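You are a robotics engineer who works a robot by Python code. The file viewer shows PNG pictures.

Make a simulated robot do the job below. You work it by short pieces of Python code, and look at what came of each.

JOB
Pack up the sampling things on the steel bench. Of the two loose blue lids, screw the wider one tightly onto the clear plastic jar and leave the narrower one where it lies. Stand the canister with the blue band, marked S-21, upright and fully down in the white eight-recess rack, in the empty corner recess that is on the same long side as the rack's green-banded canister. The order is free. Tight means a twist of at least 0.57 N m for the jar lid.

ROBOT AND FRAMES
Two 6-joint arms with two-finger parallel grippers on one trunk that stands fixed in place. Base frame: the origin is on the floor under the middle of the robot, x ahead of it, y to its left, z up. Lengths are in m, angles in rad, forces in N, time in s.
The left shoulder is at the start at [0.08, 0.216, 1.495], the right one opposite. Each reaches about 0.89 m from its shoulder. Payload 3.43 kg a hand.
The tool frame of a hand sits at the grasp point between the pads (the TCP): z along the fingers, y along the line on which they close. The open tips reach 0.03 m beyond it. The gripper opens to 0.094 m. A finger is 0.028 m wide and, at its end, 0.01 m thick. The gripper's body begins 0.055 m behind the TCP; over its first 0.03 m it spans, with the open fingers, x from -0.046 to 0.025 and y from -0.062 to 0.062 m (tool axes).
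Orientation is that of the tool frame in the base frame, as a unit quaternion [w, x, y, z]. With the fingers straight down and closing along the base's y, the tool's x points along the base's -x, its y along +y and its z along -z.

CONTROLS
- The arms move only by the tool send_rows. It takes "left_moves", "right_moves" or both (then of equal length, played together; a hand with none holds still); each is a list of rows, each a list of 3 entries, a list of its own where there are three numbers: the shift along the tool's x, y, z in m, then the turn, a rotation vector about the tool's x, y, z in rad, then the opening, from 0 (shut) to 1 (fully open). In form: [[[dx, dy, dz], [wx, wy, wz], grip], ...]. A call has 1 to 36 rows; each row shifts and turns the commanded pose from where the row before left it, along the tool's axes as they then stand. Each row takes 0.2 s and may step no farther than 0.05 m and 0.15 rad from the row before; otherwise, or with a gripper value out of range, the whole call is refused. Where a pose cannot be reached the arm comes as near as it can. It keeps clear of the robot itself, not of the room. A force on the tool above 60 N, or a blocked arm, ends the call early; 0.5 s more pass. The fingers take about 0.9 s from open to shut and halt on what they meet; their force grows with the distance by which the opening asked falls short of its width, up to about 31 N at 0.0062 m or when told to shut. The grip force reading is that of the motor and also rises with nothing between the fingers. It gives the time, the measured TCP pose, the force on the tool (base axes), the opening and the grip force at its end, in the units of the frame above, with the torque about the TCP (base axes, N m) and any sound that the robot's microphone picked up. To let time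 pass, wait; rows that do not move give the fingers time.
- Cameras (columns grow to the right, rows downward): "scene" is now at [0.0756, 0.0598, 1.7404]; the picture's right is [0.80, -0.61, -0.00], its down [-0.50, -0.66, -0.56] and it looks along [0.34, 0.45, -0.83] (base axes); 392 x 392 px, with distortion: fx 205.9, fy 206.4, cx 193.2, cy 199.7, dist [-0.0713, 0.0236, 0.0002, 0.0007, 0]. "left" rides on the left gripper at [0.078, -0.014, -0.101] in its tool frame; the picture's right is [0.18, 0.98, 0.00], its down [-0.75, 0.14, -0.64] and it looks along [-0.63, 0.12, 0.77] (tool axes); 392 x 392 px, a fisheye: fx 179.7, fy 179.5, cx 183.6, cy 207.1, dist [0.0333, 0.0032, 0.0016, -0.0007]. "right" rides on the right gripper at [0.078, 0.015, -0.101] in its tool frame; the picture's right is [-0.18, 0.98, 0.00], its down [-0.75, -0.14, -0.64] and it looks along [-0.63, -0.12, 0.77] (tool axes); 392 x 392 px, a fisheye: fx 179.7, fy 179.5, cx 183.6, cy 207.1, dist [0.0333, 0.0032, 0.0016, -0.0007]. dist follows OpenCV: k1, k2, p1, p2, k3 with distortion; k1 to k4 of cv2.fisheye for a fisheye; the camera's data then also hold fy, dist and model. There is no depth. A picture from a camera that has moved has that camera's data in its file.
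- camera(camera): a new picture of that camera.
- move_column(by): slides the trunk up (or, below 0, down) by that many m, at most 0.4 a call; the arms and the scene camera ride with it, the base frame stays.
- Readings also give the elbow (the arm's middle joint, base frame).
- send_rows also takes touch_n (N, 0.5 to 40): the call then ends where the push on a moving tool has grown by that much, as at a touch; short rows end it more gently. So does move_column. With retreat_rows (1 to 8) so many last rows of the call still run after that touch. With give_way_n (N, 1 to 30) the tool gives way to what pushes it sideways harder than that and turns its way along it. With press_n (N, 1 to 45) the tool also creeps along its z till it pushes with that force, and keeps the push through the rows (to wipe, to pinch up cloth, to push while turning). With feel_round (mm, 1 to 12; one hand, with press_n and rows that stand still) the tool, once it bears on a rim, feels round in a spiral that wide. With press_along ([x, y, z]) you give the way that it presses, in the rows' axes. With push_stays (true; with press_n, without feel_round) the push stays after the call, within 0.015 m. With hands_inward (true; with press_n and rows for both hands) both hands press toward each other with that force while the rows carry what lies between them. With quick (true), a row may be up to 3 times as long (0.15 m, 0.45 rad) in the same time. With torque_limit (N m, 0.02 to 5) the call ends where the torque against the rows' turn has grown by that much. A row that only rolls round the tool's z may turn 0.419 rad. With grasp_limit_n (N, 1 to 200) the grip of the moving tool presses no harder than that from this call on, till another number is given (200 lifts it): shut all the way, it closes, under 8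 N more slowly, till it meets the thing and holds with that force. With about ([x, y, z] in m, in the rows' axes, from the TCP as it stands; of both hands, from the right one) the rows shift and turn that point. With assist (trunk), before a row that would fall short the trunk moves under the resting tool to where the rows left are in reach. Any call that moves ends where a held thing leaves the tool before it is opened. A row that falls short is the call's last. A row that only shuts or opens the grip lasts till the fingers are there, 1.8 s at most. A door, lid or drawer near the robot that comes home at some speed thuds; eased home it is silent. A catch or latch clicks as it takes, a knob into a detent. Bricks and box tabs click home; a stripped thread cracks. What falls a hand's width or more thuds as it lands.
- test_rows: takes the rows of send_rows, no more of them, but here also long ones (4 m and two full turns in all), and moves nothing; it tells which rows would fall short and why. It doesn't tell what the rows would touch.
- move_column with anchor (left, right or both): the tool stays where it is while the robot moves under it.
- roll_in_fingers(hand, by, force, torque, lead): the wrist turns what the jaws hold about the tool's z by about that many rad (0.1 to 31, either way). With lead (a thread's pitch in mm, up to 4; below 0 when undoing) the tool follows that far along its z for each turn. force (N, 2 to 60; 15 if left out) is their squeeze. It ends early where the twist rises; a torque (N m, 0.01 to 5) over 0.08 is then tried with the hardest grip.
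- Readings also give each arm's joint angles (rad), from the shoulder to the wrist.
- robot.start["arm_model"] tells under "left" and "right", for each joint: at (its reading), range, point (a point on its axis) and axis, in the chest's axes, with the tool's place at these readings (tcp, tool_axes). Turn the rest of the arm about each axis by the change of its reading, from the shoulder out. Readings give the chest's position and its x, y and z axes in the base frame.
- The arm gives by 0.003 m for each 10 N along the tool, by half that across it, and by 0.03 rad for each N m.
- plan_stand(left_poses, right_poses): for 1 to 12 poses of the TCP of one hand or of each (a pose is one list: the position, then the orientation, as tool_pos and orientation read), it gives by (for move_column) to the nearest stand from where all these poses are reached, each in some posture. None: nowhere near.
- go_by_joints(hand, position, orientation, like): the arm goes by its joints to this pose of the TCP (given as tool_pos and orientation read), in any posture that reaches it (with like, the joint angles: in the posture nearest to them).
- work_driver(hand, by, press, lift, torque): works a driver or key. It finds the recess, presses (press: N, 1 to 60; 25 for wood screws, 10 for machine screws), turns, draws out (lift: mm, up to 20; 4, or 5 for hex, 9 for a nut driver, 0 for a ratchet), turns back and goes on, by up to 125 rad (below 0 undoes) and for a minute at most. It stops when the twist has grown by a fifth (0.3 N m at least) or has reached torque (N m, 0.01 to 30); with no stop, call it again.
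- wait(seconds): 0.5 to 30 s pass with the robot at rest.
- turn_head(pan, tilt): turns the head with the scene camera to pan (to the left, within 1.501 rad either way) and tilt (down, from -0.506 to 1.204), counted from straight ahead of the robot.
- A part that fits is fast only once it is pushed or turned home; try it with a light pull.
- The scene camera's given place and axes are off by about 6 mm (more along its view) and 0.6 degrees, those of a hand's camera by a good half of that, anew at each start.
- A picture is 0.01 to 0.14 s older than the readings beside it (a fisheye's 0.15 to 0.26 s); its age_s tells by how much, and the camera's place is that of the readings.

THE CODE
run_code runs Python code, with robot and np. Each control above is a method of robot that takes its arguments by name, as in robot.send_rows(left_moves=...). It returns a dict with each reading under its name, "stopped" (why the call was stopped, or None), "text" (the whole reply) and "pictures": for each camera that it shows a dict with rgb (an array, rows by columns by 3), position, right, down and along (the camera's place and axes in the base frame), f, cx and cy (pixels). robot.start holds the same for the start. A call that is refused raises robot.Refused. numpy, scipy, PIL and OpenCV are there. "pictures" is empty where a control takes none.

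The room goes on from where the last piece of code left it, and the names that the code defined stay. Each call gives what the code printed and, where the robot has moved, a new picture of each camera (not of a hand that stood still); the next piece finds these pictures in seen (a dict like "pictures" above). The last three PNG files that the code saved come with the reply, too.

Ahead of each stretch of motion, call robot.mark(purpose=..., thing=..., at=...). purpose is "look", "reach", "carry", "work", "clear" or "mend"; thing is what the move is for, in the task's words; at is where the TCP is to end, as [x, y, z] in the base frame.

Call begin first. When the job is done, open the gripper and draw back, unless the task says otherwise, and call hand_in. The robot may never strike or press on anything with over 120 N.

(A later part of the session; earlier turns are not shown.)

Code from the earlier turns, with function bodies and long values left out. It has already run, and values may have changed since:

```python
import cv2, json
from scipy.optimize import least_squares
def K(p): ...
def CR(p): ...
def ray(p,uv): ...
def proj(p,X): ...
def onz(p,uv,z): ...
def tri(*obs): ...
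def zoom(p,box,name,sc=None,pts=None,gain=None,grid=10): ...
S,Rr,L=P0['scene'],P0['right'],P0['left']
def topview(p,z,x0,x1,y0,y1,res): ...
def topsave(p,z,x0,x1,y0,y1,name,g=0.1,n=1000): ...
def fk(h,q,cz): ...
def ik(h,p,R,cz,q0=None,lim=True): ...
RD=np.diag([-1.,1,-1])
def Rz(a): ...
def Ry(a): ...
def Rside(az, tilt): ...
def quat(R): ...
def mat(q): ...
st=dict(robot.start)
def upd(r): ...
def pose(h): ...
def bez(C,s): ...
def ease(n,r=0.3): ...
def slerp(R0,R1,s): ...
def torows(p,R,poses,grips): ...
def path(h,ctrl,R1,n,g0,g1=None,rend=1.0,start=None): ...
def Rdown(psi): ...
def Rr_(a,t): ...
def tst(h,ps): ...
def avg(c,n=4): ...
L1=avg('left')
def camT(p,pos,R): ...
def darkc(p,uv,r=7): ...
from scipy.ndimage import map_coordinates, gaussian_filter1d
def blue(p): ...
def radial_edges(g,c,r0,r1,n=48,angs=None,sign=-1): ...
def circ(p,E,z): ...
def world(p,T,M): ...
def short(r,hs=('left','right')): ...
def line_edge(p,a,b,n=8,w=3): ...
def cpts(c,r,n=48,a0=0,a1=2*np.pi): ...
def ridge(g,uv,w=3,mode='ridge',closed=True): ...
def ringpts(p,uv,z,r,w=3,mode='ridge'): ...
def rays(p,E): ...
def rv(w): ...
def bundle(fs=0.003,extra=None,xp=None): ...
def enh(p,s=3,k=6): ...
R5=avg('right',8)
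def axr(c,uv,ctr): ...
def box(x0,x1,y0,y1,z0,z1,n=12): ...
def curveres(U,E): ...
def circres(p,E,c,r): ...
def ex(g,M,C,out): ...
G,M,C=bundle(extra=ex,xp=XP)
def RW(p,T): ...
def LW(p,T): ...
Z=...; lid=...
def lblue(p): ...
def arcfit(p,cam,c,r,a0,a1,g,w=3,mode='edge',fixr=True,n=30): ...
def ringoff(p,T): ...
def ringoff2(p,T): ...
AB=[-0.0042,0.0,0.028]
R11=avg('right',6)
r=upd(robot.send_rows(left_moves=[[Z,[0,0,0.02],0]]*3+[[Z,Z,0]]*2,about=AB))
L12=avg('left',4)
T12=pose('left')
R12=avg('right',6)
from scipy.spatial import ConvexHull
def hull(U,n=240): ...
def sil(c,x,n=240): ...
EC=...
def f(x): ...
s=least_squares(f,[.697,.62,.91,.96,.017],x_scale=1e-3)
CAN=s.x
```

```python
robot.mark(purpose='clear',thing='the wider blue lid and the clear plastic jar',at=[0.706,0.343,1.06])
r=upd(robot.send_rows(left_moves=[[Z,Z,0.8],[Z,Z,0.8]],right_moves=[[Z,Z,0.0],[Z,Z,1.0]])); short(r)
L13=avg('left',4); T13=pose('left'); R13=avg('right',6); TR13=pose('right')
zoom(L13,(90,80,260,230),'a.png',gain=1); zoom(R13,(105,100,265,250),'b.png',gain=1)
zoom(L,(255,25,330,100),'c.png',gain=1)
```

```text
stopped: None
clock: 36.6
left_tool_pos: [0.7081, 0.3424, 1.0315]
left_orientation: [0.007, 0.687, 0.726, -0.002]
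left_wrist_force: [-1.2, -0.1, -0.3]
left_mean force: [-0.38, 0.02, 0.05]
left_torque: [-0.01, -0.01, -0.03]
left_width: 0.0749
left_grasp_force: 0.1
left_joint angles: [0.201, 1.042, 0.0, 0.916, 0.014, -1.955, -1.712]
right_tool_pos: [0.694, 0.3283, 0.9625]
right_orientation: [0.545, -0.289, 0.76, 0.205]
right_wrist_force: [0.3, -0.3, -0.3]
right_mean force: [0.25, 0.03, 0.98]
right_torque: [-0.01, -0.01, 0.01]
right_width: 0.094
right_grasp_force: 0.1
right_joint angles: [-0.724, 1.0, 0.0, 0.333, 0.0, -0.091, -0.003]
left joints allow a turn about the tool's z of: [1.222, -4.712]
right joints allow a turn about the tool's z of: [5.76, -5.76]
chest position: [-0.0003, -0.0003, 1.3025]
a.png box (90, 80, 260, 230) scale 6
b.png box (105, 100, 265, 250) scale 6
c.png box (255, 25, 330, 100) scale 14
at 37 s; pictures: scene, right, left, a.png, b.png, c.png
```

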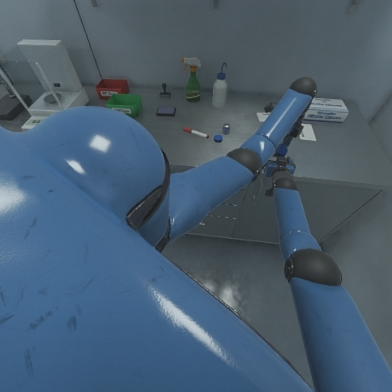

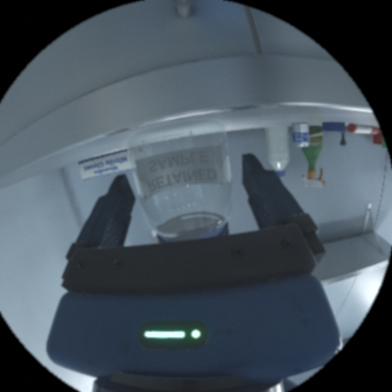

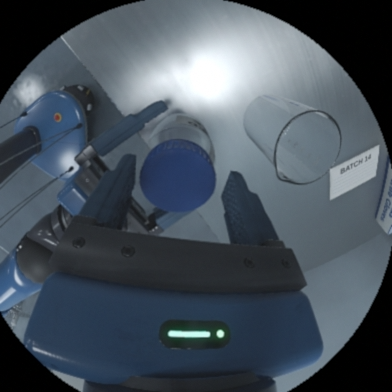

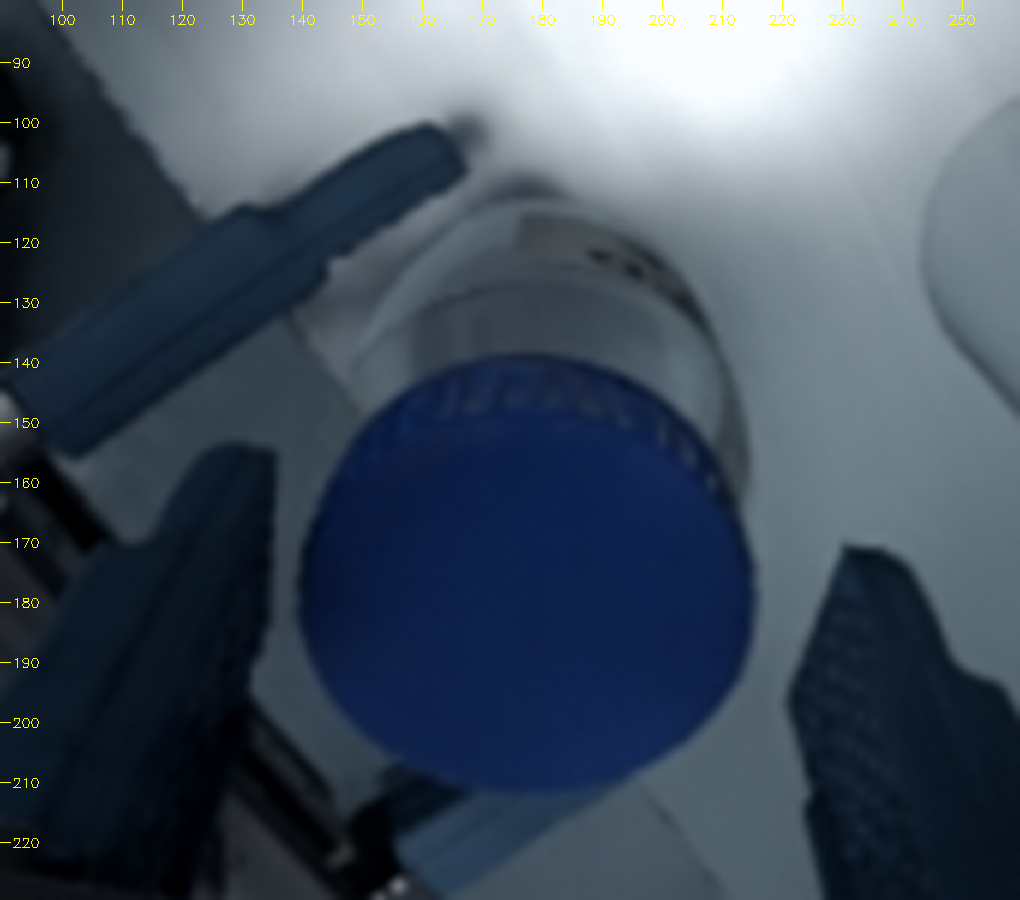

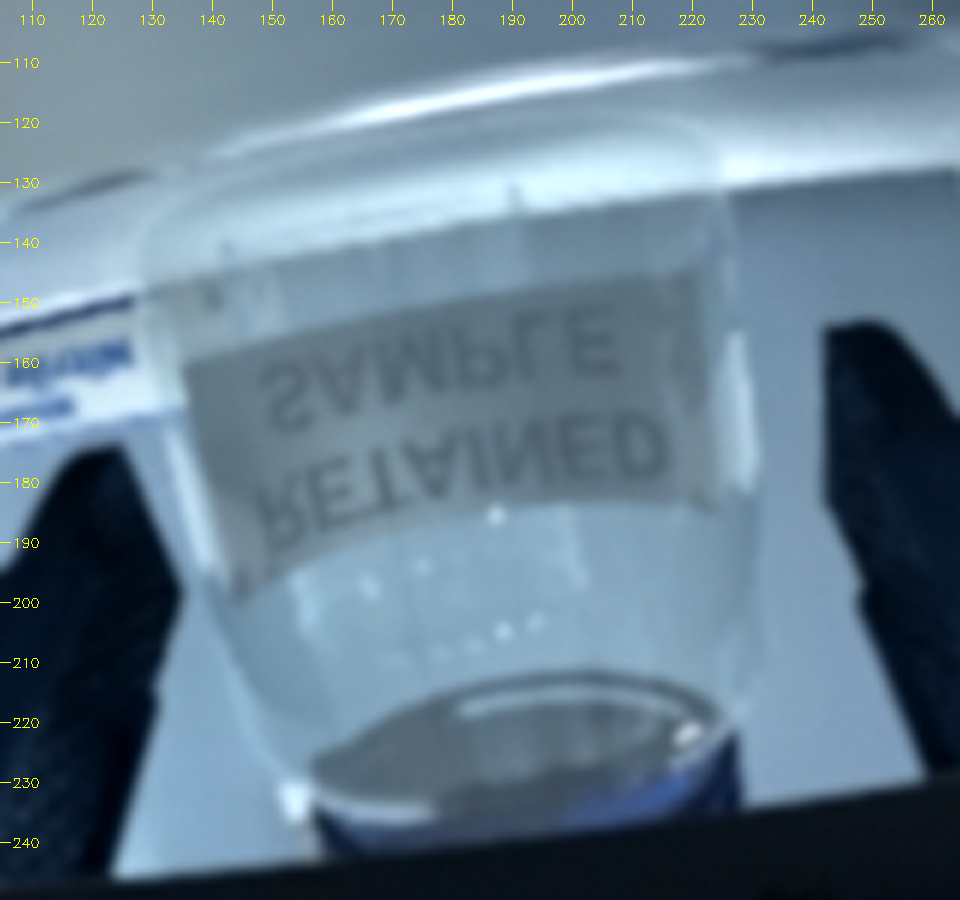

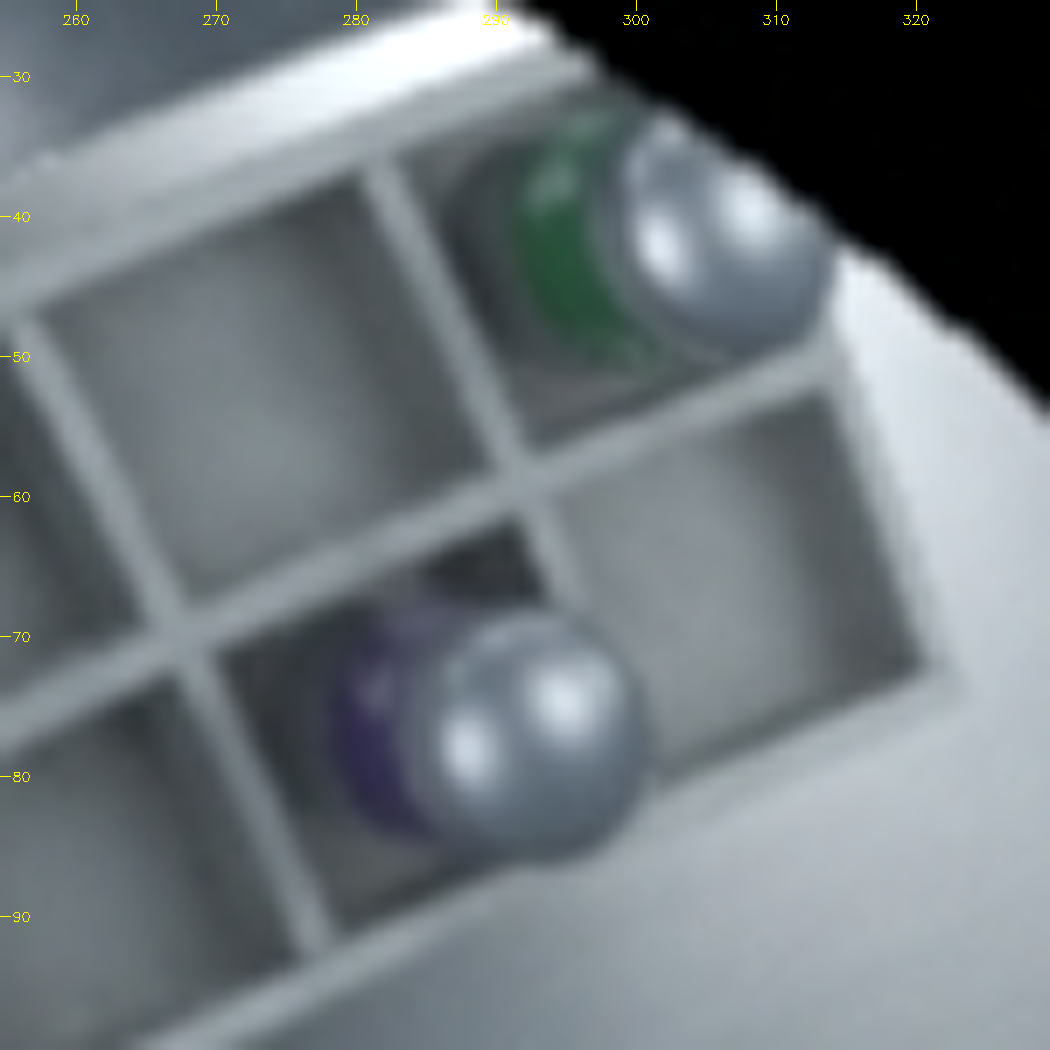

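```python
azc=np.arctan2(CAN[1]-.2153,CAN[0]-.08); TC=0.39
def Rtilt(a,t): return Rz(a)@Ry(-t)@RD
RC=Rtilt(azc,TC); print(RC[:,2])
gc=np.array([CAN[0],CAN[1],0.9455])-0.024*RC[:,2]
prec=gc-0.045*RC[:,2]
p,R=pose('left'); n=20; ss=ease(n,0.25); ps=[]
for s_ in ss:
    P=bez([p,p+[0,0,.04],p+[0,0,.06],[0.68,0.52,1.085],prec-0.04*RC[:,2],prec],s_)
    u=np.clip((s_-0.09)/0.88,0,1); ps.append((P,slerp(R,RC,u)))
rl=torows(p,R,ps,[0.8+(0.58-0.8)*np.clip((s_-.3)/.5,0,1) for s_ in ss])
print(max(np.linalg.norm(x[0]) for x in rl),max(np.linalg.norm(x[1]) for x in rl))
q=st['left_joint angles']
for P,Q in ps[:12]:
    q,e=ik('left',P,Q,1.3025,q,lim=False); print(P,q[5].round(3))
print(ik('left',gc,RC,1.3025,q))
pr,Rq=pose('right'); back=pr-0.13*Rq[:,2]
rr_=path('right',[back],Rq,10,1.0)+[[Z,Z,1.0]]*(n-10)
print(robot.test_rows(left_moves=rl,right_moves=rr_)['text'])
```

```text
[ 0.3175  0.2091 -0.9249]
0.02832932280082806 0.1467501682548499
[0.7081 0.3424 1.0334] -1.957
[0.7081 0.3425 1.0387] -1.967
[0.708  0.3432 1.0462] -1.982
[0.7075 0.346  1.0547] -1.995
[0.7065 0.3525 1.0624] -2.002
[0.7048 0.3633 1.0686] -2.003
[0.7024 0.3786 1.0729] -1.997
[0.6994 0.398  1.0754] -1.984
[0.6959 0.4211 1.076 ] -1.962
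[0.692  0.4468 1.0748] -1.931
[0.688  0.4741 1.0718] -1.892
[0.6841 0.5017 1.0671] -1.845
(array([ 0.5825,  1.0811,  0.    ,  0.5851,  0.0001, -1.2766, -0.0002]), np.float64(9.717336799369185e-11))
max step 0.0165 0.0
every row is in reach
at 37 s; pictures: scene
```

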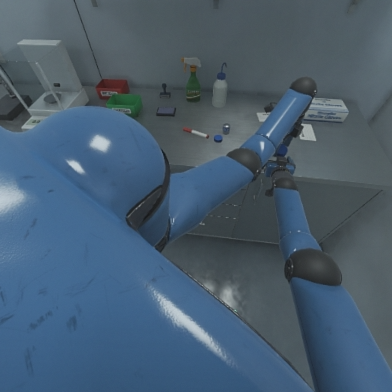

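```python
robot.mark(purpose='reach',thing='the canister with the blue band, S-21',at=gc.tolist())
r=upd(robot.send_rows(left_moves=rl,right_moves=rr_)); short(r)
L14=avg('left',4); T14=pose('left'); R14=avg('right',8); TR14=pose('right')
zoom(L14,(120,115,250,225),'a.png',pts=sil(LW(L14,T14),CAN,60))
zoom(R14,(135,85,235,195),'b.png',gain=1,pts=sil(RW(R14,TR14),[.7055,.3405,.9955,1.0105,.0302],60))
```

```text
stopped: None
clock: 40.8
left_tool_pos: [0.6834, 0.6126, 1.0129]
left_orientation: [0.182, -0.268, 0.944, 0.061]
left_wrist_force: [-0.1, 0.0, 0.4]
left_torque: [0.0, 0.03, -0.02]
left_width: 0.0538
left_grasp_force: 0.1
left_joint angles: [0.578, 1.026, 0.0, 0.838, -0.009, -1.475, -0.024]
right_tool_pos: [0.6013, 0.2457, 1.003]
right_orientation: [0.545, -0.289, 0.76, 0.205]
right_wrist_force: [-1.1, -0.2, 0.0]
right_torque: [-0.01, 0.01, -0.05]
right_width: 0.094
right_grasp_force: 0.0
right_joint angles: [-0.724, 0.452, 0.0, 1.477, 0.002, -0.684, -0.005]
left joints allow a turn about the tool's z of: [2.967, -2.967]
right joints allow a turn about the tool's z of: [2.967, -2.967]
chest position: [0.0019, 0.0005, 1.3016]
a.png box (120, 115, 250, 225) scale 8
b.png box (135, 85, 235, 195) scale 10
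at 41 s; pictures: scene, right, left, a.png, b.png
```

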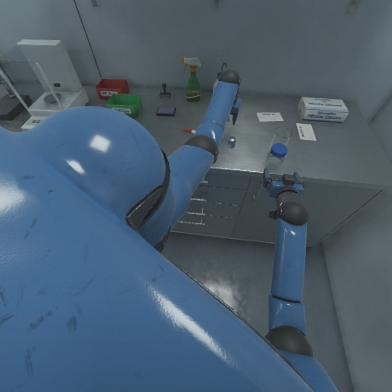

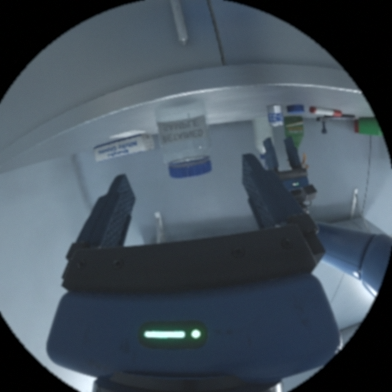

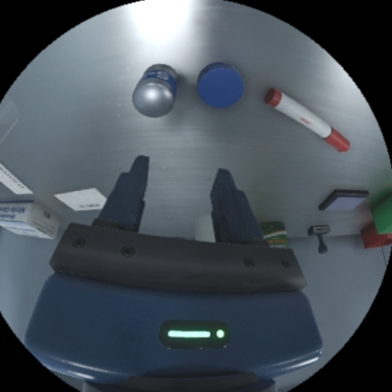

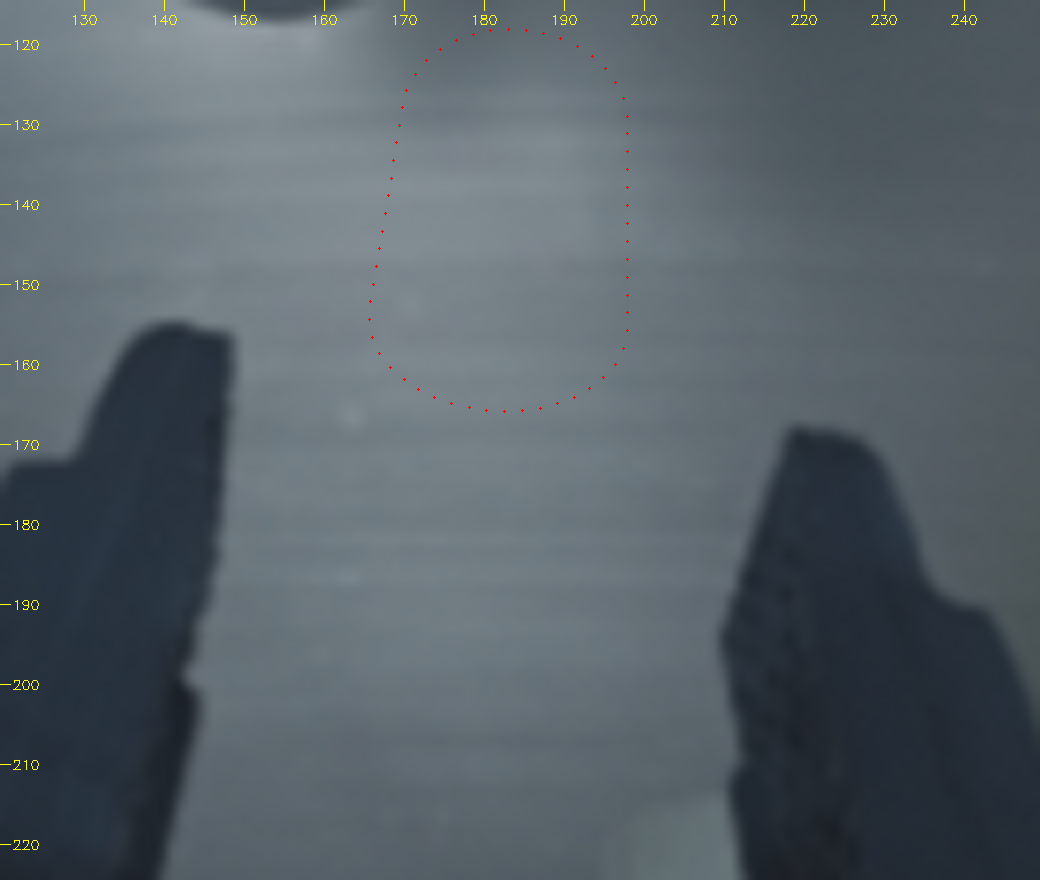

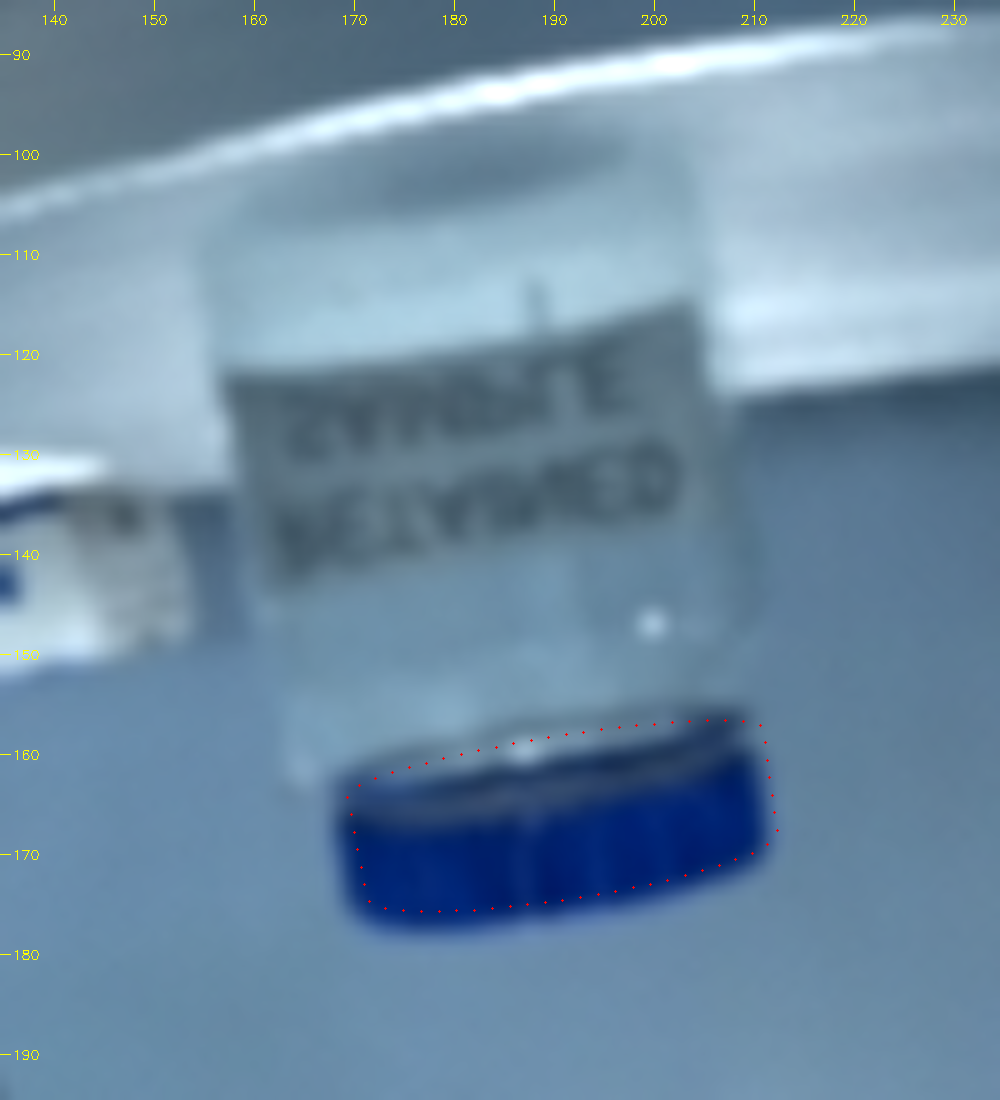

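```python
S14=avg('scene',4); L14b=avg('left',4); c14=LW(L14,T14)
print('change between pictures',np.abs(L14b['rgb']-L14['rgb'])[60:120,130:180].mean())
zoom(L14b,(120,50,255,130),'a.png',pts=sil(c14,[*G['csmall'][:2],.911,G['csmall'][2],.0195],60))
zoom(S14,(170,100,300,180),'b.png',pts=sil(S14,CAN,30))
zoom(R14,(250,90,340,160),'c.png',pts=np.r_[sil(RW(R14,TR14),CAN,40),sil(RW(R14,TR14),[*G['csmall'][:2],.911,G['csmall'][2],.0195],40)])
print(onz(c14,(153.5,97),0.952), 'lowest tip on path',min((P+Q@[sx*.014,sy*.04,.03])[2] for P,Q in ps for sx in(-1,1) for sy in(-1,1)))
print('marker',onz(c14,(270,95),.919),onz(c14,(347,147),.919),'before',onz(C['L4'],(63.5,185.5),.919),onz(C['L4'],(31,210),.919))
```

```text
change between pictures 1.9484167
a.png box (120, 50, 255, 130) scale 8
b.png box (170, 100, 300, 180) scale 8
c.png box (250, 90, 340, 160) scale 12
[0.6678 0.5675 0.952 ] lowest tip on path 0.9762488155227111
marker [0.6058 0.6456 0.919 ] [0.5472 0.7718 0.919 ] before [0.6058 0.6438 0.919 ] [0.5487 0.771  0.919 ]
at 41 s; pictures: a.png, b.png, c.png
```

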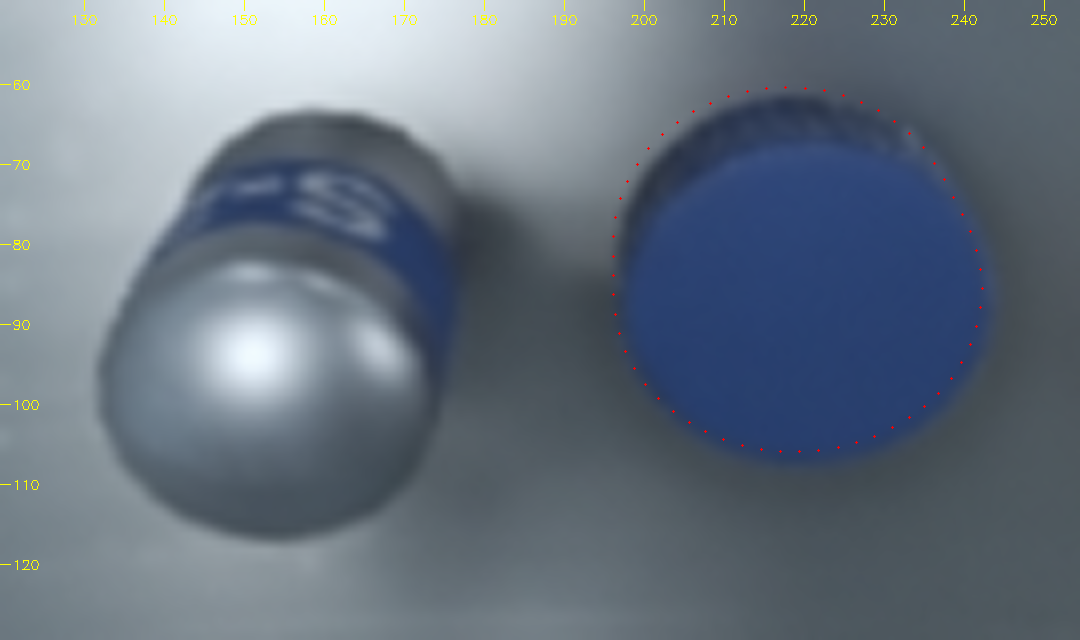

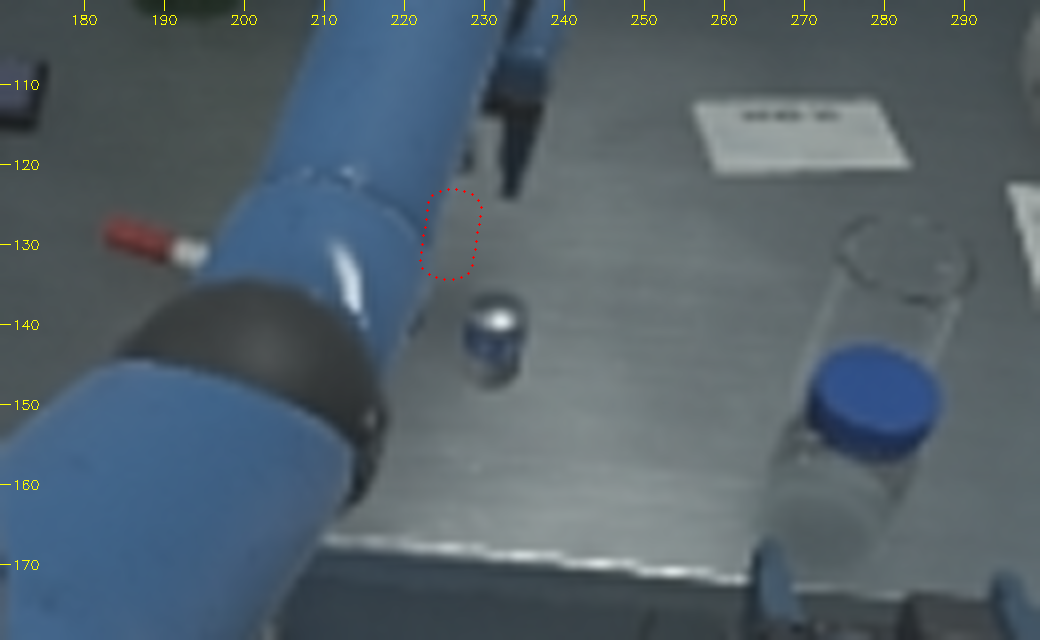

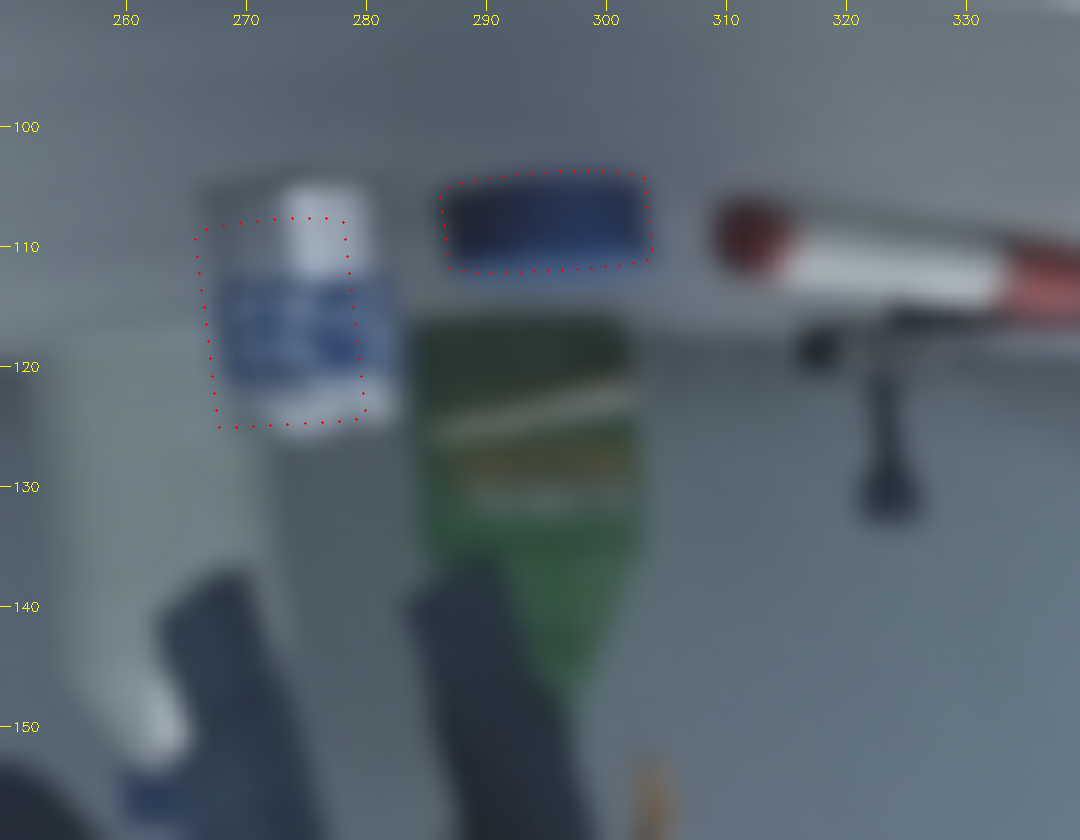

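```python
E14=np.array([(131.6,97),(133.5,89),(139,80),(144,71),(150,65),(159,62.8),(169,65.3),(176,73),(176.8,85),(174.8,99),(171,109),(163,115.3),(154,117.2),(143,114.3),(135,107)],float)
s=least_squares(lambda x:curveres(sil(c14,[x[0],x[1],.911,x[2],x[3]]),E14),[.668,.5675,.952,.0157],x_scale=1e-3); print(s.x,np.std(s.fun))
CAN=np.array([s.x[0],s.x[1],.911,s.x[2],s.x[3]])
azc=np.arctan2(CAN[1]-.2153,CAN[0]-.08); TC=0.16; RC=Rtilt(azc,TC)
gc=np.array([CAN[0]-.0003,CAN[1]-.0005,0.9435])-0.024*RC[:,2]
mid=gc+[0,0,0.024]
rl=path('left',[gc+[0,0,0.048],mid],RC,8,0.58,0.56)
print(gc,ik('left',gc,RC,1.3016,st['left_joint angles']))
t=robot.test_rows(left_moves=rl)['text']; print(t)
if t.startswith('every'):
    robot.mark(purpose='reach',thing='the canister with the blue band, S-21',at=gc.tolist())
    r=upd(robot.send_rows(left_moves=rl)); short(r,['left'])
    L15=avg('left',4); T15=pose('left'); R15=avg('right',4)
    zoom(L15,(120,105,250,225),'a.png',pts=sil(LW(L15,T15),CAN,60))
    zoom(R15,(240,90,330,160),'b.png',pts=sil(RW(R15,TR14),CAN,40))
```

```text
[0.6706 0.5682 0.951  0.0162] 0.2936315017869346
max step 0.0117 0.036
[0.667  0.5657 0.9672] (array([ 0.5384,  1.0431,  0.    ,  0.7041, -0.    , -1.5876,  0.0002]), np.float64(1.578624703678589e-10))
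every row is in reach
stopped: None
clock: 43.1
left_tool_pos: [0.6683, 0.5652, 0.9918]
left_orientation: [0.079, -0.265, 0.961, 0.021]
left_wrist_force: [0.3, -0.6, 0.1]
left_torque: [0.01, 0.05, 0.0]
left_width: 0.0538
left_grasp_force: 0.0
left_joint angles: [0.538, 1.049, 0.0, 0.764, 0.0, -1.649, 0.002]
left joints allow a turn about the tool's z of: [2.967, -2.967]
chest position: [0.0019, 0.0003, 1.3016]
a.png box (120, 105, 250, 225) scale 8
b.png box (240, 90, 330, 160) scale 12
at 43 s; pictures: scene, left, a.png, b.png
```

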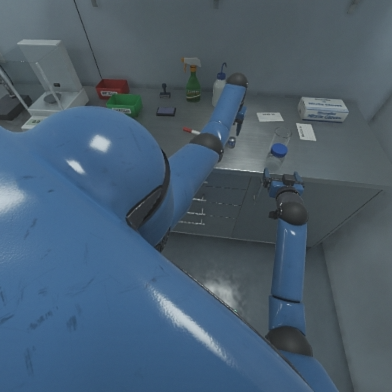

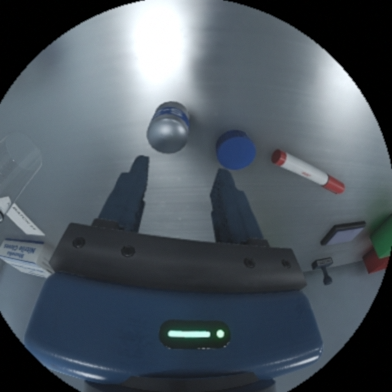

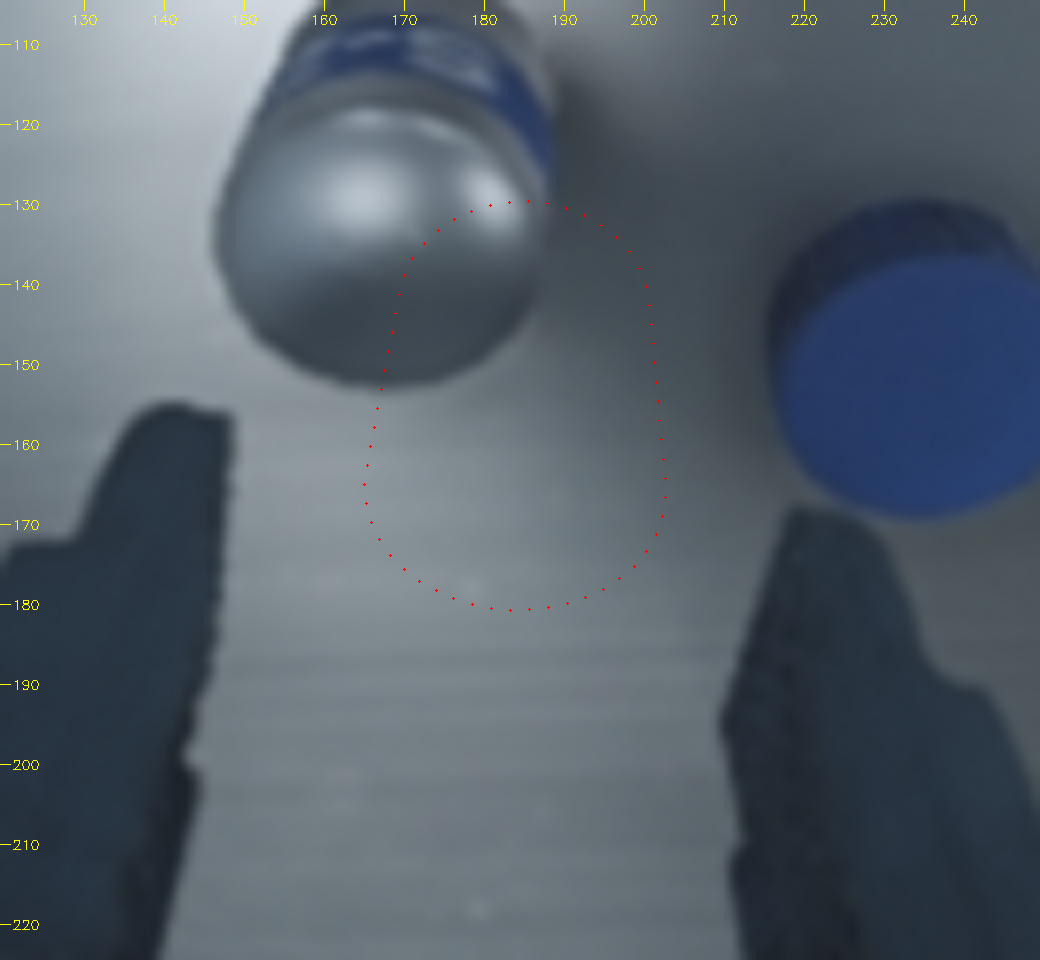

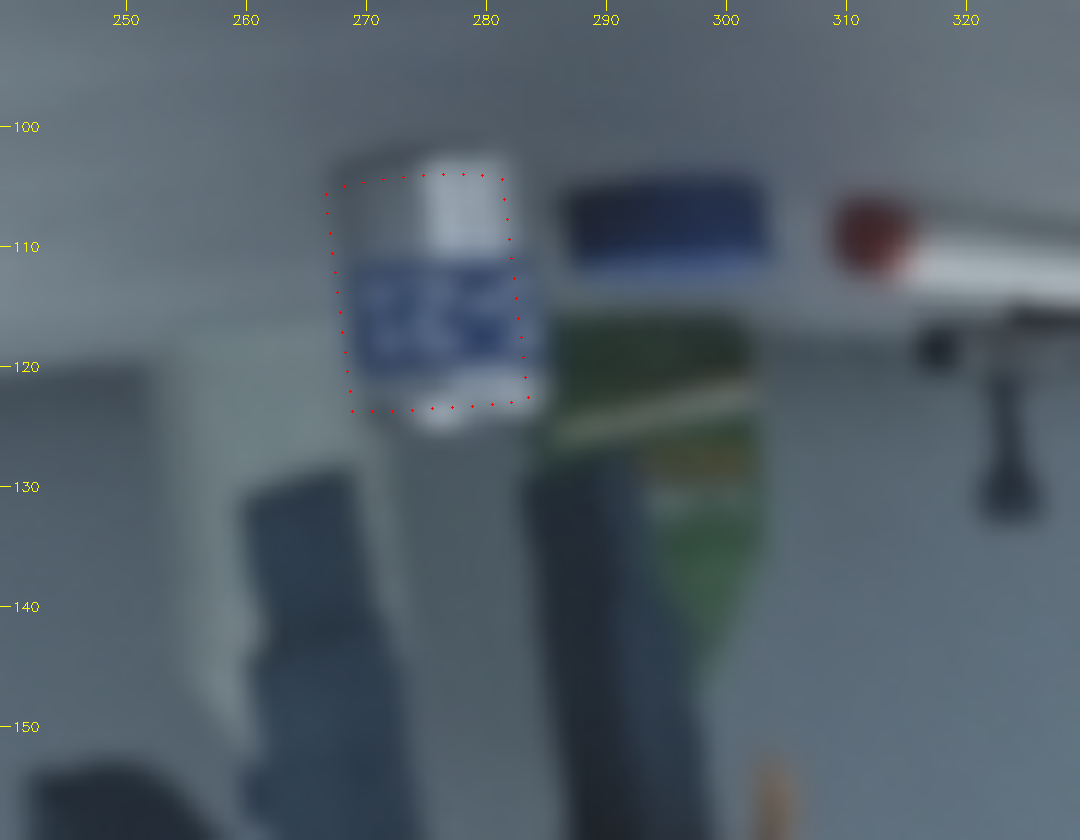

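```python
def canfit(p,T,x0,free=False):
    c=LW(p,T); x=np.array(x0,float); g=cv2.GaussianBlur(np.log(p['rgb'].astype(np.float32)+8),(0,0),0.8)
    gx=cv2.Sobel(g,cv2.CV_32F,1,0); gy=cv2.Sobel(g,cv2.CV_32F,0,1)
    def score(xy):
        U=sil(c,[xy[0],xy[1],*x[2:]],100); t=np.roll(U,-1,0)-np.roll(U,1,0); t/=np.linalg.norm(t,axis=1)[:,None]
        v=sum((map_coordinates(gx[...,k],U.T[::-1],order=1)*t[:,1]-map_coordinates(gy[...,k],U.T[::-1],order=1)*t[:,0])**2 for k in range(3))
        return np.mean(v**.25)
    best=x[:2]
    for w,stp in((.012,.001),(.001,.0002)):
        cand=[best+[a,b] for a in np.arange(-w,w+1e-9,stp) for b in np.arange(-w,w+1e-9,stp)]
        best=max(cand,key=score)
    return np.r_[best,x[2:]]
x0=np.r_[onz(LW(L15,T15),(167,135),.951)[:2],CAN[2:]]
c15=canfit(L15,T15,x0); print(c15)
r=upd(robot.wait(seconds=0.7)); short(r,['left'])
L16=avg('left',2); T16=pose('left'); c16=canfit(L16,T16,c15); print(c16)
zoom(L16,(110,70,270,200),'a.png',pts=sil(LW(L16,T16),c15,60))
```

```text
[0.6566 0.5387 0.911  0.951  0.0162]
stopped: None
clock: 43.8
left_tool_pos: [0.6683, 0.5652, 0.9919]
left_orientation: [0.079, -0.265, 0.961, 0.021]
left_wrist_force: [0.3, 0.3, 0.4]
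left_mean force: [0.16, -0.04, 0.14]
left_torque: [-0.02, 0.02, -0.01]
left_width: 0.0538
left_grasp_force: 0.1
left_joint angles: [0.538, 1.049, 0.0, 0.766, 0.0, -1.649, 0.002]
chest position: [0.0019, 0.0003, 1.3016]
[0.6566 0.5385 0.911  0.951  0.0162]
a.png box (110, 70, 270, 200) scale 6
at 44 s; pictures: scene, a.png
```

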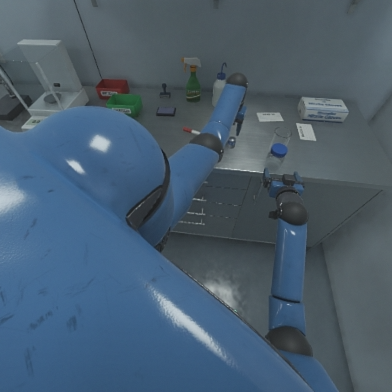

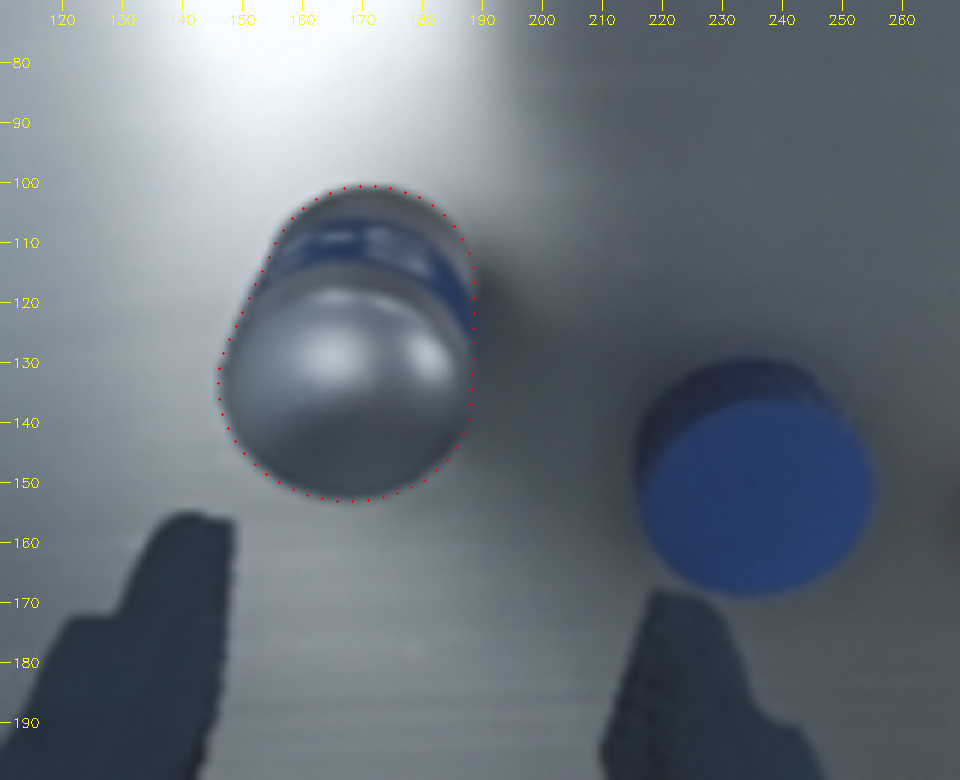

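```python
CAN=c16.copy(); azc=np.arctan2(CAN[1]-.2153,CAN[0]-.08); TC=0.14; RC=Rtilt(azc,TC)
gc=np.array([CAN[0],CAN[1],0.9435])-0.024*RC[:,2]
robot.mark(purpose='reach',thing='the canister with the blue band, S-21',at=gc.tolist())
r=upd(robot.send_rows(left_moves=path('left',[gc+[0,0,0.025]],RC,4,0.56))); short(r,['left'])
L17=avg('left',2); T17=pose('left'); c17=canfit(L17,T17,CAN); print(c17)
zoom(L17,(120,105,250,225),'a.png',pts=sil(LW(L17,T17),c17,60))
if np.linalg.norm(c17[:2]-CAN[:2])<0.003:
    gc=np.array([c17[0],c17[1],0.9435])-0.024*RC[:,2]
    r=upd(robot.send_rows(left_moves=path('left',[gc+[0,0,.012],gc],RC,5,0.56),touch_n=4)); short(r,['left'])
    L18=avg('left',2); T18=pose('left'); c18=canfit(L18,T18,c17); print(c18)
    if r['stopped'] is None and np.linalg.norm(c18[:2]-c17[:2])<0.004:
        r=upd(robot.send_rows(left_moves=[[Z,Z,0.0]],grasp_limit_n=20)); short(r,['left'])
    L19=avg('left',4); T19=pose('left'); R19=avg('right',4)
    zoom(L19,(120,105,250,225),'b.png',pts=sil(LW(L19,T19),c18,60))
    zoom(R19,(240,90,330,160),'c.png',pts=sil(RW(R19,TR14),c18,40))
```

```text
max step 0.0099 0.011
stopped: None
clock: 44.9
left_tool_pos: [0.6521, 0.5356, 0.9908]
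left_orientation: [0.066, -0.253, 0.965, 0.016]
left_wrist_force: [0.5, 0.8, -0.8]
left_torque: [0.03, 0.01, 0.03]
left_width: 0.0538
left_grasp_force: 0.1
left_joint angles: [0.511, 0.949, 0.0, 0.967, 0.002, -1.778, 0.002]
left joints allow a turn about the tool's z of: [2.967, -2.967]
chest position: [0.0018, 0.0003, 1.3016]
[0.6554 0.5365 0.911  0.951  0.0162]
a.png box (120, 105, 250, 225) scale 8
max step 0.0059 0.001
stopped: None
clock: 46.5
left_tool_pos: [0.6517, 0.5368, 0.9673]
left_orientation: [0.068, -0.253, 0.965, 0.018]
left_wrist_force: [0.6, 0.4, -0.1]
left_torque: [-0.03, 0.01, 0.02]
left_width: 0.0538
left_grasp_force: 0.0
left_joint angles: [0.511, 0.929, 0.0, 0.932, 0.0, -1.719, 0.002]
left joints allow a turn about the tool's z of: [2.967, -2.967]
chest position: [0.0018, 0.0003, 1.3016]
[0.6548 0.5391 0.911  0.951  0.0162]
stopped: None
clock: 48.3
left_tool_pos: [0.6521, 0.5364, 0.9674]
left_orientation: [0.067, -0.253, 0.965, 0.018]
left_wrist_force: [-0.3, 0.6, -0.8]
left_mean force: [0.06, 0.04, -0.04]
left_torque: [0.02, 0.01, -0.01]
left_width: 0.0324
left_grasp_force: 18.5
left_joint angles: [0.51, 0.932, 0.0, 0.929, 0.0, -1.721, 0.003]
left joints allow a turn about the tool's z of: [2.967, -2.967]
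chest position: [0.0019, 0.0003, 1.3016]
b.png box (120, 105, 250, 225) scale 8
c.png box (240, 90, 330, 160) scale 12
at 48 s; pictures: scene, left, a.png, b.png, c.png
```

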